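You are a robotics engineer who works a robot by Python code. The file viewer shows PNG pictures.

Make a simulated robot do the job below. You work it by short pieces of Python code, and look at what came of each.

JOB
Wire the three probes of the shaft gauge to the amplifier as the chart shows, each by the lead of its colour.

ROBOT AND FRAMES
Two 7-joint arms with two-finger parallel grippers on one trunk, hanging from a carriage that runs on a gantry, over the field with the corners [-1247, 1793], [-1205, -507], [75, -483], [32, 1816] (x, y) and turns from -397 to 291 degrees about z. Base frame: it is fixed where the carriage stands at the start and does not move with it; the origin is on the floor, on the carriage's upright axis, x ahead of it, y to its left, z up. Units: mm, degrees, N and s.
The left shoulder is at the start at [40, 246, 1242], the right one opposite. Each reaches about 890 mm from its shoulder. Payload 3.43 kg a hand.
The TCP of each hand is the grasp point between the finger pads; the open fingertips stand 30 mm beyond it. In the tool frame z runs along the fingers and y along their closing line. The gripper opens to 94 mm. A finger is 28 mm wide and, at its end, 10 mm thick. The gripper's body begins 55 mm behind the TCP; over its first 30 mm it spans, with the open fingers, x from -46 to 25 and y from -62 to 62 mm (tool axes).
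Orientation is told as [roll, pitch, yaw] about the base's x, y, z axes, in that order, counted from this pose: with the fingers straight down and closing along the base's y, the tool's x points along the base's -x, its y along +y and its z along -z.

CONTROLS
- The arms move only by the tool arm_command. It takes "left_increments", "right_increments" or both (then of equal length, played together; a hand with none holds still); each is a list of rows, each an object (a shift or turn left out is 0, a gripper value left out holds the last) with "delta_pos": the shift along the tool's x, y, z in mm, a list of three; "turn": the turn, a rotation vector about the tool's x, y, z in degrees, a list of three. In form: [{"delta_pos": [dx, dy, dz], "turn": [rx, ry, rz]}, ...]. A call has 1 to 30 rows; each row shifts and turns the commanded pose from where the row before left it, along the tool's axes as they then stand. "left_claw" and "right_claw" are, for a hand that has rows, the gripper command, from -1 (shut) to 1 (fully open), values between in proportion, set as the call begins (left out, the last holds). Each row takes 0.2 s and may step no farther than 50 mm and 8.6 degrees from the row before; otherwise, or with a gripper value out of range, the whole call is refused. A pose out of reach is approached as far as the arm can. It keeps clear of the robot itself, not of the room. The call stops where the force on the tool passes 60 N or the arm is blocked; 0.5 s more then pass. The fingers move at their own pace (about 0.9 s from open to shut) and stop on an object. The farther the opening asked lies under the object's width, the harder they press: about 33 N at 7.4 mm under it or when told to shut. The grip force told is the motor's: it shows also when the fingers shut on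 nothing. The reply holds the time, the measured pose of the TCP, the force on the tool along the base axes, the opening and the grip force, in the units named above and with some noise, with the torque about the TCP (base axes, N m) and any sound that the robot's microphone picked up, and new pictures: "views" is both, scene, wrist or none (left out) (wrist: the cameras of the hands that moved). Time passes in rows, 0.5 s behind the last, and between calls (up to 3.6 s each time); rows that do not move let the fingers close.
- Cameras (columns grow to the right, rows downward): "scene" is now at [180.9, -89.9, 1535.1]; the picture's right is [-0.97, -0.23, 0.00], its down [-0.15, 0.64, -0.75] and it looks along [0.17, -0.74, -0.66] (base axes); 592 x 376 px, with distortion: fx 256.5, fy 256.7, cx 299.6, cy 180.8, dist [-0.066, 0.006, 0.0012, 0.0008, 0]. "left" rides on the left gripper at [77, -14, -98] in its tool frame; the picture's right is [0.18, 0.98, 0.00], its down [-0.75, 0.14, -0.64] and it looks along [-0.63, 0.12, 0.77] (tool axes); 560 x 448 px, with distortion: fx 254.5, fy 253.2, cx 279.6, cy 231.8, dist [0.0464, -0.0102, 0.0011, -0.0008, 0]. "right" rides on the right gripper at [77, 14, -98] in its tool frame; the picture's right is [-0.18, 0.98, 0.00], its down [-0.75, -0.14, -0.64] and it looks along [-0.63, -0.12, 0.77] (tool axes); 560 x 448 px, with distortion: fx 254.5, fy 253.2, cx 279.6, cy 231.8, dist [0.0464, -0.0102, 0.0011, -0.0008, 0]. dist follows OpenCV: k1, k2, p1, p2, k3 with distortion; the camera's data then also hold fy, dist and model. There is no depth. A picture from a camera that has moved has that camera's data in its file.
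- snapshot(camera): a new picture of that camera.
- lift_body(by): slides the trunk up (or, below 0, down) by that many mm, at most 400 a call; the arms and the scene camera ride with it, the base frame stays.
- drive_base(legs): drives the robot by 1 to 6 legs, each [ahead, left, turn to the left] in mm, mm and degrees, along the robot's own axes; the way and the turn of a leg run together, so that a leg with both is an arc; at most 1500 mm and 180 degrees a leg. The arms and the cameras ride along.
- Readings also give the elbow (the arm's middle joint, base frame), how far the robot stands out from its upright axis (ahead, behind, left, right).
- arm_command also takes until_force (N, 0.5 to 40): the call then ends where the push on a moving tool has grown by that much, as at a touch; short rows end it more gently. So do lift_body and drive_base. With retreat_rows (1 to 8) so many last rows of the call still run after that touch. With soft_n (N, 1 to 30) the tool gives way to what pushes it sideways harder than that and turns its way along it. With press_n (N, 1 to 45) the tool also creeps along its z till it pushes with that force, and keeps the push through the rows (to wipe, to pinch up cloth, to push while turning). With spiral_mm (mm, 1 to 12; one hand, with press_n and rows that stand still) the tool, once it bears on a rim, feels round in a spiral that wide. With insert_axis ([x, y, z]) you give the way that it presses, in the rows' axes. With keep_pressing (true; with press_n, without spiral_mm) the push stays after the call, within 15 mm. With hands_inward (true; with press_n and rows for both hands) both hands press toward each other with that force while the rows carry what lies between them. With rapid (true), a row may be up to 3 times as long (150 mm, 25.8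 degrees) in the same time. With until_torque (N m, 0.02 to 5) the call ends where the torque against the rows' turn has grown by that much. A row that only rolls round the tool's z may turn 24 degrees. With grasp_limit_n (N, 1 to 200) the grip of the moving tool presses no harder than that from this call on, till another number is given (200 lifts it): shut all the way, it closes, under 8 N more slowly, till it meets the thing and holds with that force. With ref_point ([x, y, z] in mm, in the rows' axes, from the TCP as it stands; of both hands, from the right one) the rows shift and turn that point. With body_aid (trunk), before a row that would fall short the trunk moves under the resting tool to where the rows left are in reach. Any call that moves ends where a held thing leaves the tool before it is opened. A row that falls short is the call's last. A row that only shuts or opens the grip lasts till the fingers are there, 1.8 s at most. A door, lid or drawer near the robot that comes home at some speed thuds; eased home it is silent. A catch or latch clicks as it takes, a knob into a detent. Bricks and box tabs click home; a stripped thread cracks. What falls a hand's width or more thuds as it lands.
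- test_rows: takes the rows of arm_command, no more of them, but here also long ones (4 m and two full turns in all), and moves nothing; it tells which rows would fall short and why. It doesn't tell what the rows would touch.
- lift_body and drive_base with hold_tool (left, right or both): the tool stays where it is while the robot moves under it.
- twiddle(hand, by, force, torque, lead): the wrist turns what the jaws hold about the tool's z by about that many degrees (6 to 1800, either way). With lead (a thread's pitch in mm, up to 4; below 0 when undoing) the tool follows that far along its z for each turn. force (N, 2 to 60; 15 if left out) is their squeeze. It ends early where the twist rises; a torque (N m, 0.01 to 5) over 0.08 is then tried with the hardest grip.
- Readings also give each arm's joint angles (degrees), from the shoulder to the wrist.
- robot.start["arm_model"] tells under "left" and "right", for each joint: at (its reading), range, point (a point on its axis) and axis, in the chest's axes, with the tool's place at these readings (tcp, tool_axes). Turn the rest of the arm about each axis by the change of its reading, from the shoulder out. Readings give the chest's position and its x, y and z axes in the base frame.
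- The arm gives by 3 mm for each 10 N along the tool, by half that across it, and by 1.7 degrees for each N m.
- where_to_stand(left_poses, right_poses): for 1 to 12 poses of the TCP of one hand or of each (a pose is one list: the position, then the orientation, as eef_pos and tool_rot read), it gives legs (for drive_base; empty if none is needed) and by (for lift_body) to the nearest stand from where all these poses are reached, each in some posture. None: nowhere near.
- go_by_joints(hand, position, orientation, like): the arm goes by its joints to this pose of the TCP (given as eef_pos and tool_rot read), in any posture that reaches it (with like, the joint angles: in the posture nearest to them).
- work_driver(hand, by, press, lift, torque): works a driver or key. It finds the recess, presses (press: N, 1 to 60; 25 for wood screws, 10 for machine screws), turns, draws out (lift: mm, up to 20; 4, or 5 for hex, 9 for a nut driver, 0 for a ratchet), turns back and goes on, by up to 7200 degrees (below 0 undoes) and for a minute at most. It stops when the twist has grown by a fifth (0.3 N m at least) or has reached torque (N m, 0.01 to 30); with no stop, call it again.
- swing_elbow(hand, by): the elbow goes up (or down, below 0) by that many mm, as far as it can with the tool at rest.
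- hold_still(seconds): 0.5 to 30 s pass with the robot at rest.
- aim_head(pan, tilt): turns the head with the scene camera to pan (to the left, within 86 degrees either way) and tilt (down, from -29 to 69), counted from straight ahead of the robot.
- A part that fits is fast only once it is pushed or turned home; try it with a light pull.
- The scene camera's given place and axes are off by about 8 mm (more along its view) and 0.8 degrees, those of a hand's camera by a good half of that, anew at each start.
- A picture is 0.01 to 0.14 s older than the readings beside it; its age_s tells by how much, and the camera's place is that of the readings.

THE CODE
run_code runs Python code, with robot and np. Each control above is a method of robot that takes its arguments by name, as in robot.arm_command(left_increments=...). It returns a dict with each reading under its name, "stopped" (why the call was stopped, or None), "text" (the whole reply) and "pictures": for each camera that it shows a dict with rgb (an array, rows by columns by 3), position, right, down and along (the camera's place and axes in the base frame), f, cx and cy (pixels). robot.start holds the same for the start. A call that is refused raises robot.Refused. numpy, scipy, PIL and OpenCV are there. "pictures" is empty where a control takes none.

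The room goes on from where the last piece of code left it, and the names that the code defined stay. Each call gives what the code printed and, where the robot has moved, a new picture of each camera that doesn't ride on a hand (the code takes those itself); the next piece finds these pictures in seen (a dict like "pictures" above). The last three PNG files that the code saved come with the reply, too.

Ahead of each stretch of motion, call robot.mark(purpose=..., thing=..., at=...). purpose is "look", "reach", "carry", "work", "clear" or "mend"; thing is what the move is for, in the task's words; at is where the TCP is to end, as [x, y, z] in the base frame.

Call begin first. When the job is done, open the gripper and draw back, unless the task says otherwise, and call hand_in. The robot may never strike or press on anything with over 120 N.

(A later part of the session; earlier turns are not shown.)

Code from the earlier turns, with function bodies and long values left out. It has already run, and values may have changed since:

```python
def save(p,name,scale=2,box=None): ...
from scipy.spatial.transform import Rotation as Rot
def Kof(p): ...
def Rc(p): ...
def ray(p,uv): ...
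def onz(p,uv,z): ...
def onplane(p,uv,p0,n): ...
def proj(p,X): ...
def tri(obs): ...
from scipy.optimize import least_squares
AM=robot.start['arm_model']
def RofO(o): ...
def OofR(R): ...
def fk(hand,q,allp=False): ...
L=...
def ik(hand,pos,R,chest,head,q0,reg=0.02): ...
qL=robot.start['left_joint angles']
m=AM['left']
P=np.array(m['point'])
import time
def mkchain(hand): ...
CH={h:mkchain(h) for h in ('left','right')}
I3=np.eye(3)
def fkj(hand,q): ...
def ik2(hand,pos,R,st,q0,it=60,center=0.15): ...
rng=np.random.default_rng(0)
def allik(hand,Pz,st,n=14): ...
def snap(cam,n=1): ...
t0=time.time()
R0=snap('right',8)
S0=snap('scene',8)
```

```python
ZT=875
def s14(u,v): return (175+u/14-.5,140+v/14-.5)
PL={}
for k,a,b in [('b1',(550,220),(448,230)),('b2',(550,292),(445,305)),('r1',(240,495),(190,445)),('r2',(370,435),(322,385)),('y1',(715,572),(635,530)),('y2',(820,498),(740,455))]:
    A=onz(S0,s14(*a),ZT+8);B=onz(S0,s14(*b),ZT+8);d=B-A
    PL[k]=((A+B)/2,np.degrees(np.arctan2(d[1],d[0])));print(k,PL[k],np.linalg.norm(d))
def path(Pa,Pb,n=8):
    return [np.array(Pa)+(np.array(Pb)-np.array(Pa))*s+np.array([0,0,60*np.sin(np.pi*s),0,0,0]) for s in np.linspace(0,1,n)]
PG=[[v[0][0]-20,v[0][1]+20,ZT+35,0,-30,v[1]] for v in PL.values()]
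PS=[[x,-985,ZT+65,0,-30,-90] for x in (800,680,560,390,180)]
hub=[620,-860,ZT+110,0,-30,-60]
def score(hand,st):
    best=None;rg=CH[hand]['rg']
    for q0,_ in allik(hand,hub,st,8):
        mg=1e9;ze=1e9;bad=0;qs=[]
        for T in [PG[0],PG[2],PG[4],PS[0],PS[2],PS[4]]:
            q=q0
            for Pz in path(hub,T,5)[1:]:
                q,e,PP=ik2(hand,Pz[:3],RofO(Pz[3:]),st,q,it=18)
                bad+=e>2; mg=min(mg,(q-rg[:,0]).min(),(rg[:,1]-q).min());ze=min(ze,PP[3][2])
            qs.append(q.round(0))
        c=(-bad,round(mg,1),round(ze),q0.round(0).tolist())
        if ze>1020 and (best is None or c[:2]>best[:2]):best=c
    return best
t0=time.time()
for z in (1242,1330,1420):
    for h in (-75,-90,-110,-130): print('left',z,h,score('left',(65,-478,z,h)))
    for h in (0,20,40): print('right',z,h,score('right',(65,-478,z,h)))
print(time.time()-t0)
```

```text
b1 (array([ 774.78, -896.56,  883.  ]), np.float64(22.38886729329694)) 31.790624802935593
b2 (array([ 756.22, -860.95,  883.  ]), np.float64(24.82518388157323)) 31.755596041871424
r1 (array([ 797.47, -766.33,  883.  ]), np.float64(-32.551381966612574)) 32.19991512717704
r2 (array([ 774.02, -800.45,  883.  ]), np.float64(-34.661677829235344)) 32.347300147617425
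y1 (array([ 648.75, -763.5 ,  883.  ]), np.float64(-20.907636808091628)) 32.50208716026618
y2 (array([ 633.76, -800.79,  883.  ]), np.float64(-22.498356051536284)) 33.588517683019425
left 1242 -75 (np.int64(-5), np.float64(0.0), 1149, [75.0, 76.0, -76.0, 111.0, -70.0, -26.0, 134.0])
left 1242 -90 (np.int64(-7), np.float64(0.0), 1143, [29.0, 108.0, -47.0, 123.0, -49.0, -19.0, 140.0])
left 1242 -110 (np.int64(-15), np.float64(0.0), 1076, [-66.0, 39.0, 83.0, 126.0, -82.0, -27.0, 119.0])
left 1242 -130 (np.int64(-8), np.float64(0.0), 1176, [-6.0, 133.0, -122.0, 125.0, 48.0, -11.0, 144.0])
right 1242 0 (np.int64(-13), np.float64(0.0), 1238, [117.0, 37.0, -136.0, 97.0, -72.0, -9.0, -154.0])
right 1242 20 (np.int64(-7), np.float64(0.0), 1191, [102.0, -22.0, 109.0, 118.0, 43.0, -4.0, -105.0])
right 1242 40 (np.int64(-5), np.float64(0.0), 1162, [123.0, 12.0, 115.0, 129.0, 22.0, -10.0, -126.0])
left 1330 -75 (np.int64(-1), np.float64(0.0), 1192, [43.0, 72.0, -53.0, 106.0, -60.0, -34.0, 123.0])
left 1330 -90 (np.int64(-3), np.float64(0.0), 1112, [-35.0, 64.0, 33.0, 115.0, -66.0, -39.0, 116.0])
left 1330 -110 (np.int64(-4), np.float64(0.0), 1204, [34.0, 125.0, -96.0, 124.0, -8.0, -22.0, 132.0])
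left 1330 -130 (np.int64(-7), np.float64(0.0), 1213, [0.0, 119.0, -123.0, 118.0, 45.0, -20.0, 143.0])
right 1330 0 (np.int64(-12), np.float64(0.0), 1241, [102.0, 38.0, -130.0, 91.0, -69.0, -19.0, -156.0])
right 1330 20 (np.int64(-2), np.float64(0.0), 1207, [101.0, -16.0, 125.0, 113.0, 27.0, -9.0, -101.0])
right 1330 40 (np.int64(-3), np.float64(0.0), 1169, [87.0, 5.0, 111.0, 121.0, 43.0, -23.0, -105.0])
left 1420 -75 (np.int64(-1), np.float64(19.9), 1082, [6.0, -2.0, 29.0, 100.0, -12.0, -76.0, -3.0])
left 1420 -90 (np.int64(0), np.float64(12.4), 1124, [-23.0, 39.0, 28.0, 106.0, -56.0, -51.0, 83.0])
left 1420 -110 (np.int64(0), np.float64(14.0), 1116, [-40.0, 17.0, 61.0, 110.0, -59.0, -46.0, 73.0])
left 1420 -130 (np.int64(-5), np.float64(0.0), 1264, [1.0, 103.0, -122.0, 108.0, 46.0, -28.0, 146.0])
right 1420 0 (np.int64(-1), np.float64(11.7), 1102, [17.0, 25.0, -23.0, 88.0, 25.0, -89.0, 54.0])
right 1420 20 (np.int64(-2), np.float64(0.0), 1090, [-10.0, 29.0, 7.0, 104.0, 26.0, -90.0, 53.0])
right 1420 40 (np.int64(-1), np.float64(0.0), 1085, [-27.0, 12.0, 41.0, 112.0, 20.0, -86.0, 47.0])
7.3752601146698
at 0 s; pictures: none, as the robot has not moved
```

```python
for st in [(62,-476,1400,-90),(62,-476,1440,-90),(62,-476,1420,-100),(62,-476,1460,-100)]:
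    q0,e,_=ik2('left',hub[:3],RofO(hub[3:]),st,[-23,39,28,106,-56,-51,83],it=100);print(st,q0.round(0))
    for T in PG[::2]+PS:
        q=q0
        for Pz in path(hub,T,5)[1:]: q,e,PP=ik2('left',Pz[:3],RofO(Pz[3:]),st,q,it=25)
        print('  ',np.round(T),q.round(0),round(e,1),PP[3].round(0))
```

```text
(62, -476, 1400, -90) [-27.  51.  24. 108. -56. -45.  96.]
   [ 755. -877.  910.    0.  -30.   22.] [ 13.  41.  10.  59. -41. -81. 130.] 0.0 [ 535. -604. 1162.]
   [ 777. -746.  910.    0.  -30.  -33.] [-25.  30.  45.  87. -40. -51.  68.] 0.0 [ 497. -417. 1134.]
   [ 629. -744.  910.    0.  -30.  -21.] [-36.  28.  27. 111. -28. -68.  94.] 0.0 [ 481. -367. 1148.]
   [ 800 -985  940    0  -30  -90] [ 55.  59. -85.  26. -34.  27.  70.] 0.0 [ 584. -682. 1288.]
   [ 680 -985  940    0  -30  -90] [ 17.  65. -27.  66. -44.  -8.  66.] 0.0 [ 609. -589. 1258.]
   [ 560 -985  940    0  -30  -90] [ 12.  64. -28.  87. -42. -23.  79.] 0.0 [ 606. -577. 1247.]
   [ 390 -985  940    0  -30  -90] [ 18.  53. -37. 101. -44. -44.  91.] 0.0 [ 566. -609. 1199.]
   [ 180 -985  940    0  -30  -90] [ 32.  30. -55.  98. -49. -66. 104.] 0.0 [ 454. -692. 1148.]
(62, -476, 1440, -90) [-22.  38.  26. 103. -50. -50.  77.]
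   [ 755. -877.  910.    0.  -30.   22.] [ 13.  33.  10.  56.   4. -78.  89.] 0.0 [ 498. -608. 1173.]
   [ 777. -746.  910.    0.  -30.  -33.] [-22.  27.  42.  82. -31. -48.  59.] 0.0 [ 483. -428. 1161.]
   [ 629. -744.  910.    0.  -30.  -21.] [-34.  24.  22. 105. -10. -64.  76.] 0.0 [ 457. -371. 1171.]
   [ 800 -985  940    0  -30  -90] [  52.   49. -114.   10.   -4.   42.  103.] 0.3 [ 546. -699. 1279.]
   [ 680 -985  940    0  -30  -90] [ 16.  58. -21.  58. -44. -10.  57.] 0.0 [ 588. -598. 1265.]
   [ 560 -985  940    0  -30  -90] [  8.  55. -20.  81. -40. -25.  68.] 0.0 [ 581. -572. 1245.]
   [ 390 -985  940    0  -30  -90] [ 10.  45. -28.  95. -37. -46.  75.] 0.0 [ 536. -586. 1197.]
   [ 180 -985  940    0  -30  -90] [ 20.  26. -48.  94. -23. -67.  74.] 0.0 [ 434. -643. 1151.]
(62, -476, 1420, -100) [-33.  28.  46. 108. -57. -49.  78.]
   [ 755. -877.  910.    0.  -30.   22.] [ -3.  33.  30.  67.  -1. -82.  90.] 0.0 [ 492. -603. 1144.]
   [ 777. -746.  910.    0.  -30.  -33.] [-27.  19.  62.  86. -38. -49.  55.] 0.0 [ 452. -454. 1135.]
   [ 629. -744.  910.    0.  -30.  -21.] [-41.  12.  39. 111. -15. -63.  73.] 0.0 [ 417. -381. 1155.]
   [ 800 -985  940    0  -30  -90] [ 25.  68. -47.  29. -37.  24.  61.] 0.0 [ 586. -691. 1297.]
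   [ 680 -985  940    0  -30  -90] [-16.  58.  15.  68. -47. -12.  57.] 0.0 [ 588. -592. 1246.]
   [ 560 -985  940    0  -30  -90] [-20.  53.  13.  90. -45. -27.  67.] 0.0 [ 574. -566. 1222.]
   [ 390 -985  940    0  -30  -90] [ -8.  53. -12. 105. -38. -45.  84.] 0.0 [ 561. -604. 1210.]
   [ 180 -985  940    0  -30  -90] [ 14.  35. -40. 104. -34. -69.  90.] 0.0 [ 459. -680. 1147.]
(62, -476, 1460, -100) [-29.  22.  45. 104. -48. -51.  62.]
   [ 755. -877.  910.    0.  -30.   22.] [  1.  32.  27.  58.  10. -75.  82.] 0.0 [ 479. -622. 1179.]
   [ 777. -746.  910.    0.  -30.  -33.] [-25.  18.  60.  79. -30. -46.  47.] 0.0 [ 444. -465. 1167.]
   [ 629. -744.  910.    0.  -30.  -21.] [-38.  10.  35. 104.  -5. -59.  64.] 0.0 [ 407. -391. 1184.]
   [ 800 -985  940    0  -30  -90] [ 35.  62. -84.  19. -13.  37.  87.] 0.0 [ 559. -715. 1308.]
   [ 680 -985  940    0  -30  -90] [ -9.  52.  15.  60. -46. -14.  46.] 0.0 [ 565. -603. 1255.]
   [ 560 -985  940    0  -30  -90] [-16.  44.  14.  83. -43. -29.  55.] 0.0 [ 543. -566. 1224.]
   [ 390 -985  940    0  -30  -90] [-12.  38.  -2.  99. -33. -48.  62.] 0.0 [ 507. -569. 1192.]
   [ 180 -985  940    0  -30  -90] [  7.  31. -38.  99. -11. -66.  65.] 0.0 [ 441. -647. 1164.]
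at 0 s; pictures: none, as the robot has not moved
```

```python
robot.mark(purpose='reach',thing='the leads on the bench',at=[52,-796,1423])
r=robot.lift_body(by=160); print(r['stopped'])
S1=snap('scene',3); R1=snap('right',3)
r=robot.drive_base(legs=[[0,0,-90],[476,60,0]]); print(r['text'])
S2=snap('scene',3)
save(S2,'s2.png',3)
```

```text
None
t: 9.3
left_eef_pos: [52.3, -785.7, 1423.6]
left_tool_rot: [0.0, 0.0, -89.7]
left_force: [0.3, -0.4, 0.1]
left_torque: [-0.03, -0.02, -0.03]
left_grip_width: 93.9
left_finger_force: 0.0
left_joint angles: [146.2, 11.4, -97.1, 108.0, -74.0, 53.5, -168.9]
left_elbow: [347.2, -694.1, 1679.0]
right_eef_pos: [-463.0, -811.7, 1349.9]
right_tool_rot: [-0.1, 0.0, -89.7]
right_force: [-0.6, -0.2, -0.5]
right_torque: [-0.01, -0.02, 0.0]
right_grip_width: 94.0
right_finger_force: 0.0
right_joint angles: [6.0, 127.4, -1.4, 106.3, -83.7, 37.1, 105.9]
right_elbow: [-452.9, -517.2, 1611.1]
trunk travel left (down, up): [-555.0, 226.0]
robot x, y, heading: [61.9, -465.4, -89.7]
stands out: [393.0, 94.0, 343.0, 593.0]
chest position: [63.2, -465.2, 1403.8]
chest axes: [[0.0046, -1.0, 0.0001], [1.0, 0.0046, 0.0001], [-0.0001, 0.0001, 1.0]]
head pan, tilt: [-76.9, 41.0]
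at 9 s; pictures: scene, s2.png
```

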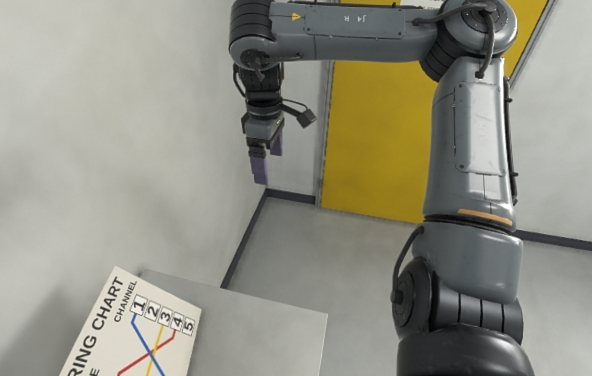

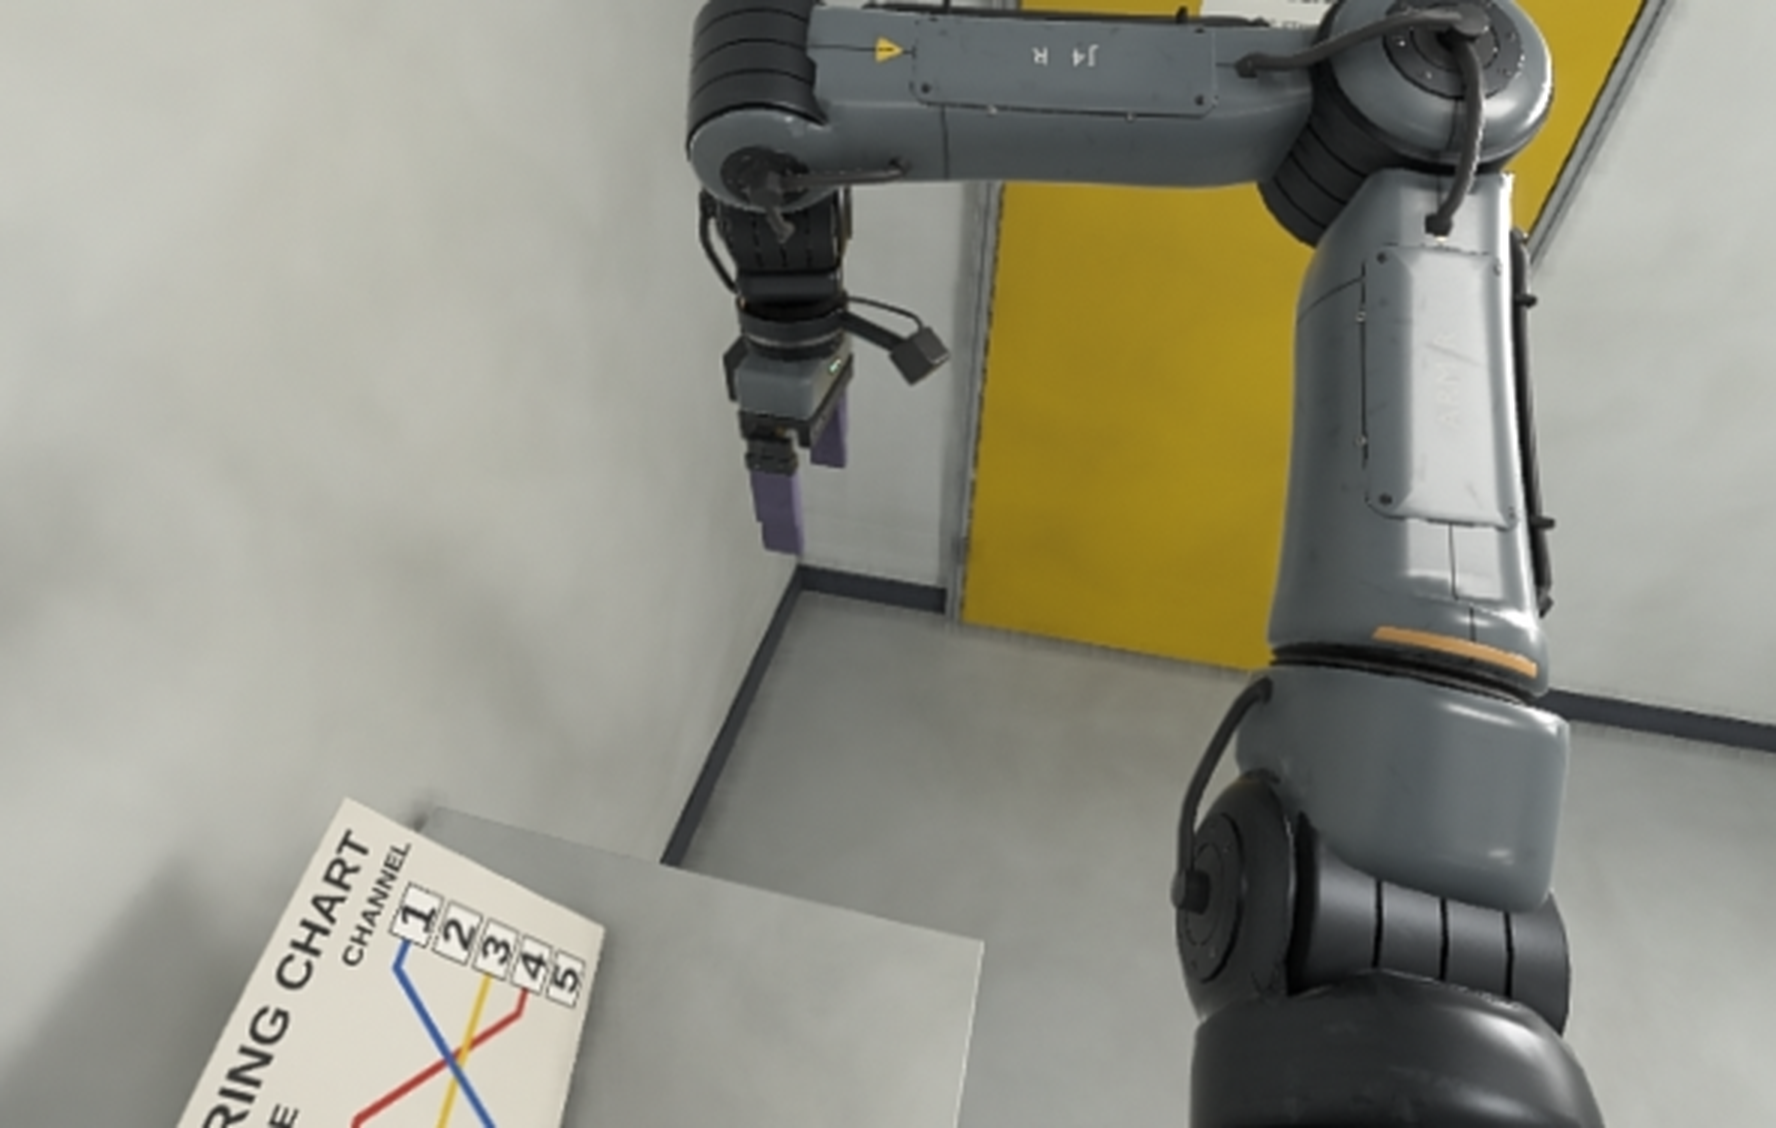

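```python
robot.mark(purpose='look',thing='shaft gauge, amplifier and leads',at=[52,-786,1424])
r=robot.aim_head(pan=42,tilt=58); last=r
S3=snap('scene',6); L3=snap('left',3)
print({k:v for k,v in S3.items() if k!='rgb'})
save(S3,'s3.png',3); save(L3,'l3.png',2); save(S1,'s1.png',3)
```

```text
{'position': array([  -1.9, -684.6, 1688.8]), 'right': array([-0.67,  0.74,  0.  ]), 'down': array([ 0.53,  0.48, -0.71]), 'along': array([-0.52, -0.47, -0.71]), 'f': 256.5, 'cx': 299.6, 'cy': 180.8, 'fy': 256.7, 'dist': array([-0.07,  0.01,  0.  ,  0.  ,  0.  ]), 'model': 'radial', 'age_s': 0.032}
at 11 s; pictures: scene, s3.png, l3.png, s1.png
```

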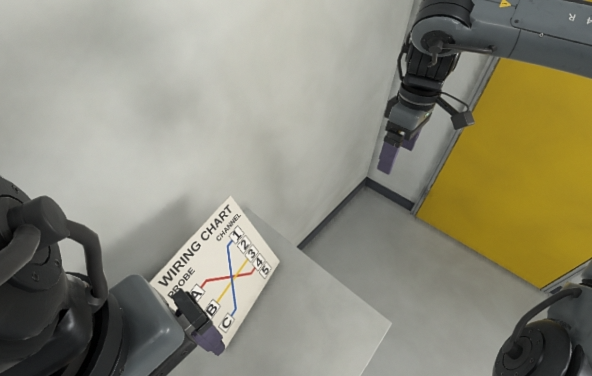

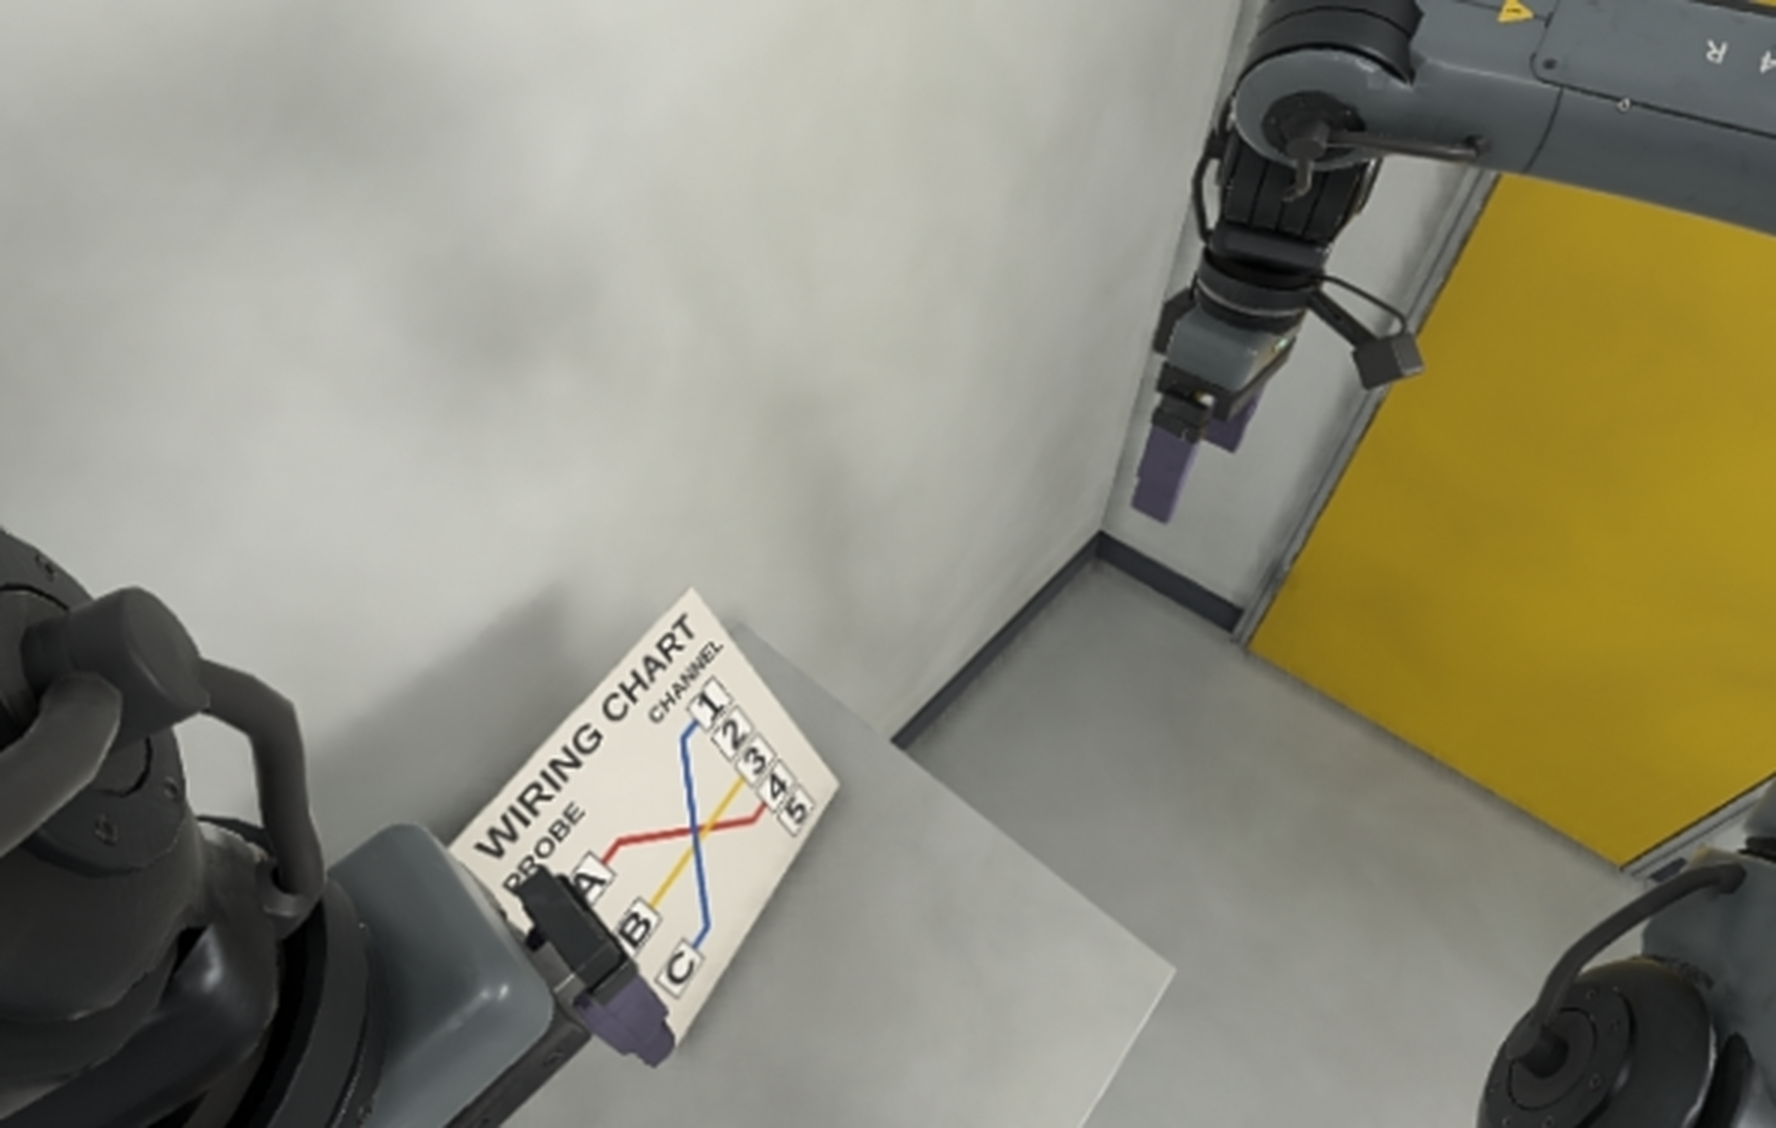

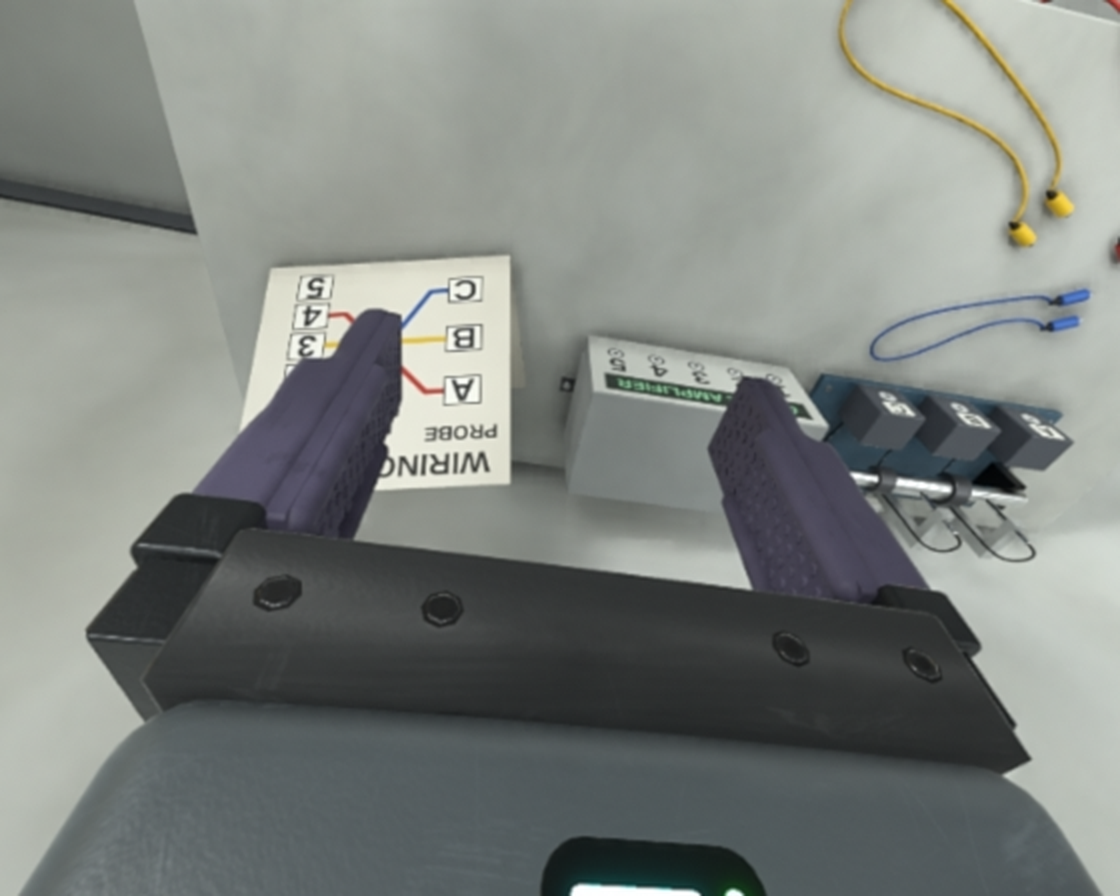

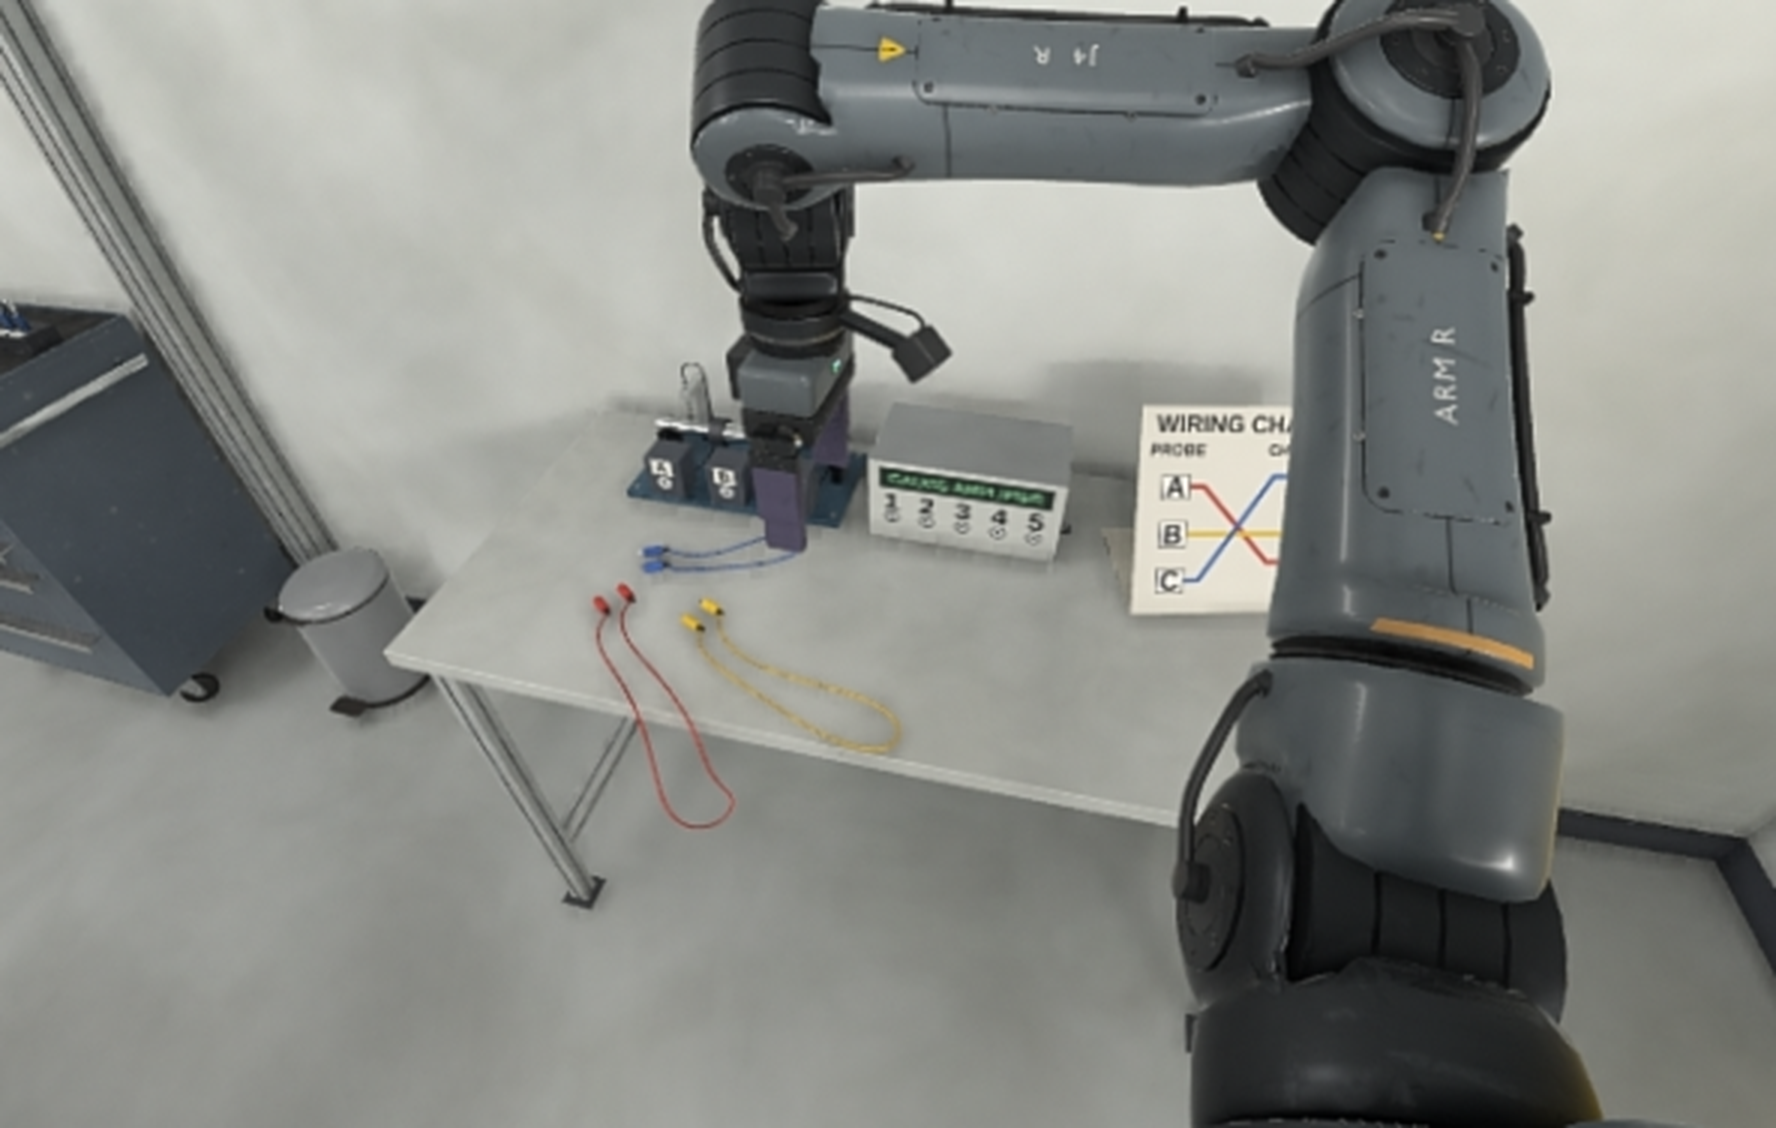

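```python
print(r['stopped']); print(r['text'])
def h3(u,v): return (u/3-.5,v/3-.5)
def h2(u,v): return (u/2-.5,v/2-.5)
print('y1',tri([(S0,h3(670,538)),(S1,h3(691,622)),(R0,h2(411,490)),(L3,h2(1060,205))]), tri([(R0,h2(411,490)),(L3,h2(1060,205))]))
print('y2',tri([(S0,h3(693,522)),(S1,h3(710,606)),(L3,h2(1022,235))]))
print('b1',tri([(S0,h3(632,468)),(S1,h3(652,552)),(L3,h2(1066,324))]))
print('b2',tri([(S0,h3(632,484)),(S1,h3(652,567)),(L3,h2(1074,297))]))
print('amp FR',tri([(S0,h3(1072,479)),(S1,h3(1054,560)),(L3,h2(588,336))]))
print('chart FL',tri([(S0,h3(1157,531)),(S1,h3(1130,613)),(L3,h2(510,255))]))
print('base FR',tri([(R0,h2(107,428)),(S1,h3(838,523)),(L3,h2(824,377))]),tri([(R0,h2(107,428)),(L3,h2(824,377))]))
```

```text
None
t: 10.7
left_eef_pos: [52.4, -786.1, 1423.5]
left_tool_rot: [0.0, 0.0, -89.7]
left_force: [0.3, -0.2, 0.0]
left_torque: [0.0, 0.01, -0.02]
left_grip_width: 93.9
left_finger_force: 0.1
left_joint angles: [146.3, 11.4, -97.1, 108.0, -74.0, 53.5, -168.9]
left_elbow: [346.3, -695.8, 1680.4]
right_eef_pos: [-463.0, -812.1, 1349.8]
right_tool_rot: [-0.1, 0.0, -89.7]
right_force: [-0.5, 0.1, -0.8]
right_torque: [-0.01, -0.02, -0.02]
right_grip_width: 94.0
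right_finger_force: 0.1
right_joint angles: [6.0, 127.4, -1.4, 106.3, -83.7, 37.1, 105.9]
right_elbow: [-452.9, -517.2, 1611.1]
trunk travel left (down, up): [-555.0, 226.0]
robot x, y, heading: [62.0, -465.9, -89.7]
stands out: [393.0, 94.0, 343.0, 593.0]
chest position: [63.3, -465.6, 1403.8]
chest axes: [[0.0046, -1.0, 0.0], [1.0, 0.0046, 0.0], [0.0, 0.0, 1.0]]
head pan, tilt: [-48.1, 45.1]
cut short: leg 1
y1 (array([ 638.62, -758.62,  873.34]), [14.5, 15.2, 18.1, 11.6]) (array([ 635.13, -756.37,  855.97]), [2.9, 2.9])
y2 (array([ 625.55, -795.84,  879.53]), [8.4, 10.5, 18.8])
b1 (array([ 762.98, -883.38,  883.29]), [9.8, 10.3, 19.5])
b2 (array([ 746.01, -850.78,  881.79]), [9.0, 11.8, 20.4])
amp FR (array([  141.59, -1002.67,   891.32]), [2.2, 8.1, 10.3])
chart FL (array([  24.94, -918.45,  887.65]), [1.7, 6.6, 8.0])
base FR (array([  491.47, -1013.64,   874.48]), [10.1, 20.2, 10.2]) (array([  486.66, -1011.07,   865.43]), [0.3, 0.3])
at 11 s; pictures: none, as the robot has not moved
```

```python
ZT=853
for k,uv in [('b1',h2(1066,324)),('b2',h2(1074,297))]: print(k,onz(L3,uv,ZT+8))
ST=(63.2,-465.4,1403.8,-89.7)
b1=onz(L3,h2(1066,324),ZT+8)
def fv(yaw): return np.array([np.cos(np.radians(yaw)),np.sin(np.radians(yaw)),0])
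EZ=np.array([0,0,1.])
hov=b1-fv(20)*60+EZ*(27+130)
q,e,PP=ik2('left',hov,RofO([0,-30,20]),ST,[5,32,15,70,0,-85,80],it=30,center=0.02);print(hov,q,e,PP[3])
robot.mark(purpose='reach',thing='first plug of the blue lead',at=hov.tolist())
try:
    r=robot.go_by_joints(hand='left',position=hov.tolist(),orientation=[0,-30,20],like=q.tolist()); print(r['stopped'],r['text']); last=r
    L4=snap('left',6); save(L4,'l4.png',2.5)
except robot.Refused as ex: print('refused',ex)
```

```text
b1 [ 759.05 -881.47  861.  ]
b2 [ 739.04 -847.68  861.  ]
[ 702.66 -902.   1018.  ] [  11.99   34.87    9.91   81.43    4.81 -102.15   85.49] 4.717408921729883e-13 [ 508.17 -590.29 1141.21]
None t: 19.5
left_eef_pos: [703.9, -902.6, 1017.8]
left_tool_rot: [-0.4, -29.8, 20.0]
left_force: [0.4, -0.1, 0.1]
left_torque: [-0.01, -0.01, 0.04]
left_grip_width: 93.9
left_finger_force: 0.0
left_joint angles: [12.1, 33.8, 13.1, 81.8, -4.4, -102.2, 91.9]
left_elbow: [503.0, -592.4, 1137.4]
right_eef_pos: [-463.0, -812.0, 1349.8]
right_tool_rot: [-0.1, 0.0, -89.7]
right_force: [-0.4, 0.5, -0.3]
right_torque: [0.01, 0.01, 0.01]
right_grip_width: 94.0
right_finger_force: 0.1
right_joint angles: [6.0, 127.5, -1.4, 106.2, -83.7, 37.2, 105.8]
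right_elbow: [-452.0, -517.1, 1607.2]
trunk travel left (down, up): [-555.0, 226.0]
robot x, y, heading: [62.0, -465.8, -89.7]
stands out: [524.0, 94.0, 681.0, 593.0]
chest position: [63.4, -465.4, 1401.0]
chest axes: [[0.0046, -1.0, -0.0001], [1.0, 0.0046, -0.0001], [0.0001, -0.0001, 1.0]]
head pan, tilt: [-48.1, 45.1]
at 19 s; pictures: scene, l4.png
```

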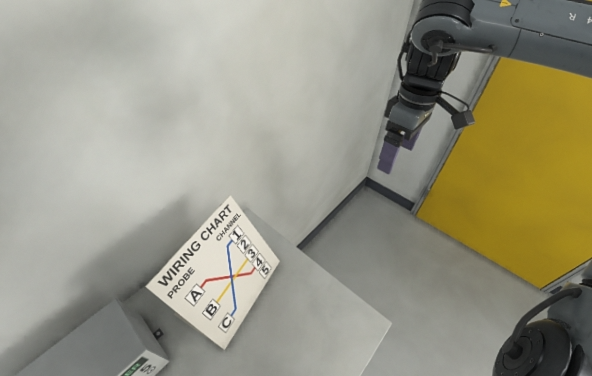

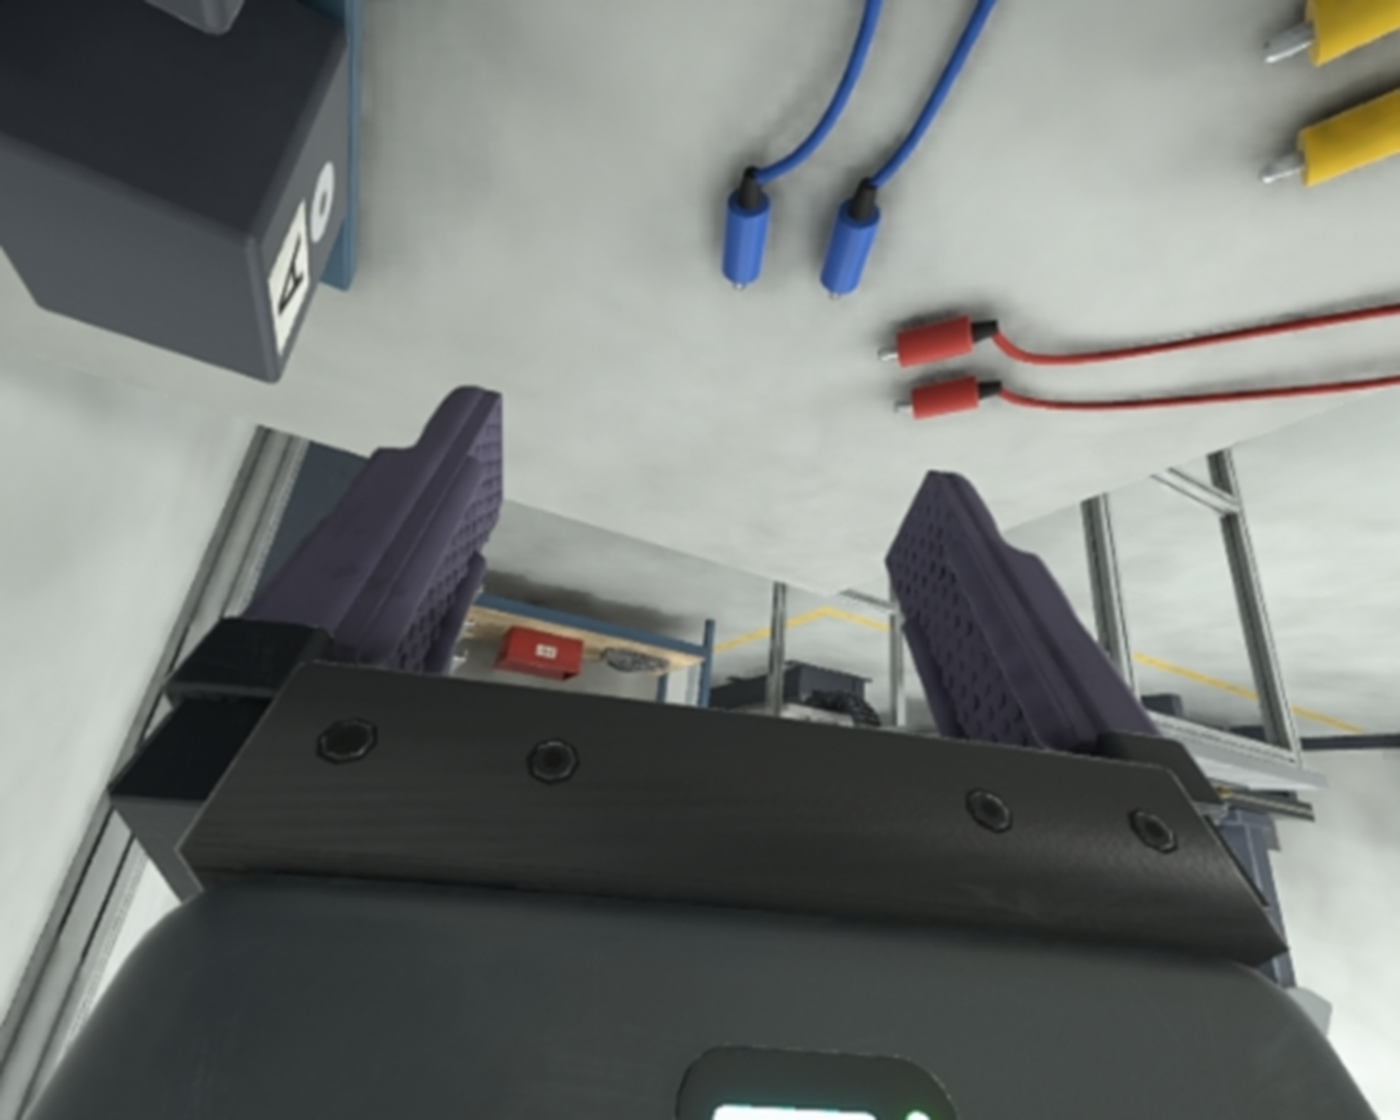

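```python
robot.mark(purpose='look',thing='shaft gauge, amplifier and leads',at=hov.tolist())
r=robot.aim_head(pan=42,tilt=58); last=r; print(r['text'][-80:], r['left_eef_pos'], r['left_tool_rot'])
S4=snap('scene',6); L4=snap('left',8)
print({k:v for k,v in L4.items() if k!='rgb'})
save(S4,'s4.png',3); save(L4,'l4.png',10,(275,55,415,180))
print(robot.snapshot(camera='left')['text'])
```

```text
6, -1.0, 0.0], [1.0, 0.0046, 0.0], [0.0, 0.0, 1.0]]
head pan, tilt: [41.9, 58.0] [704.3, -903.1, 1018.1] [0.1, -30.2, 20.0]
{'position': array([ 600.3, -955. , 1063.1]), 'right': array([-0.49,  0.87, -0.09]), 'down': array([0.26, 0.24, 0.93]), 'along': array([ 0.83,  0.43, -0.35]), 'f': 254.5, 'cx': 279.6, 'cy': 231.8, 'fy': 253.2, 'dist': array([ 0.05, -0.01,  0.  , -0.  ,  0.  ]), 'model': 'radial', 'age_s': 0.035}
taken
at 22 s; pictures: scene, s4.png, l4.png
```

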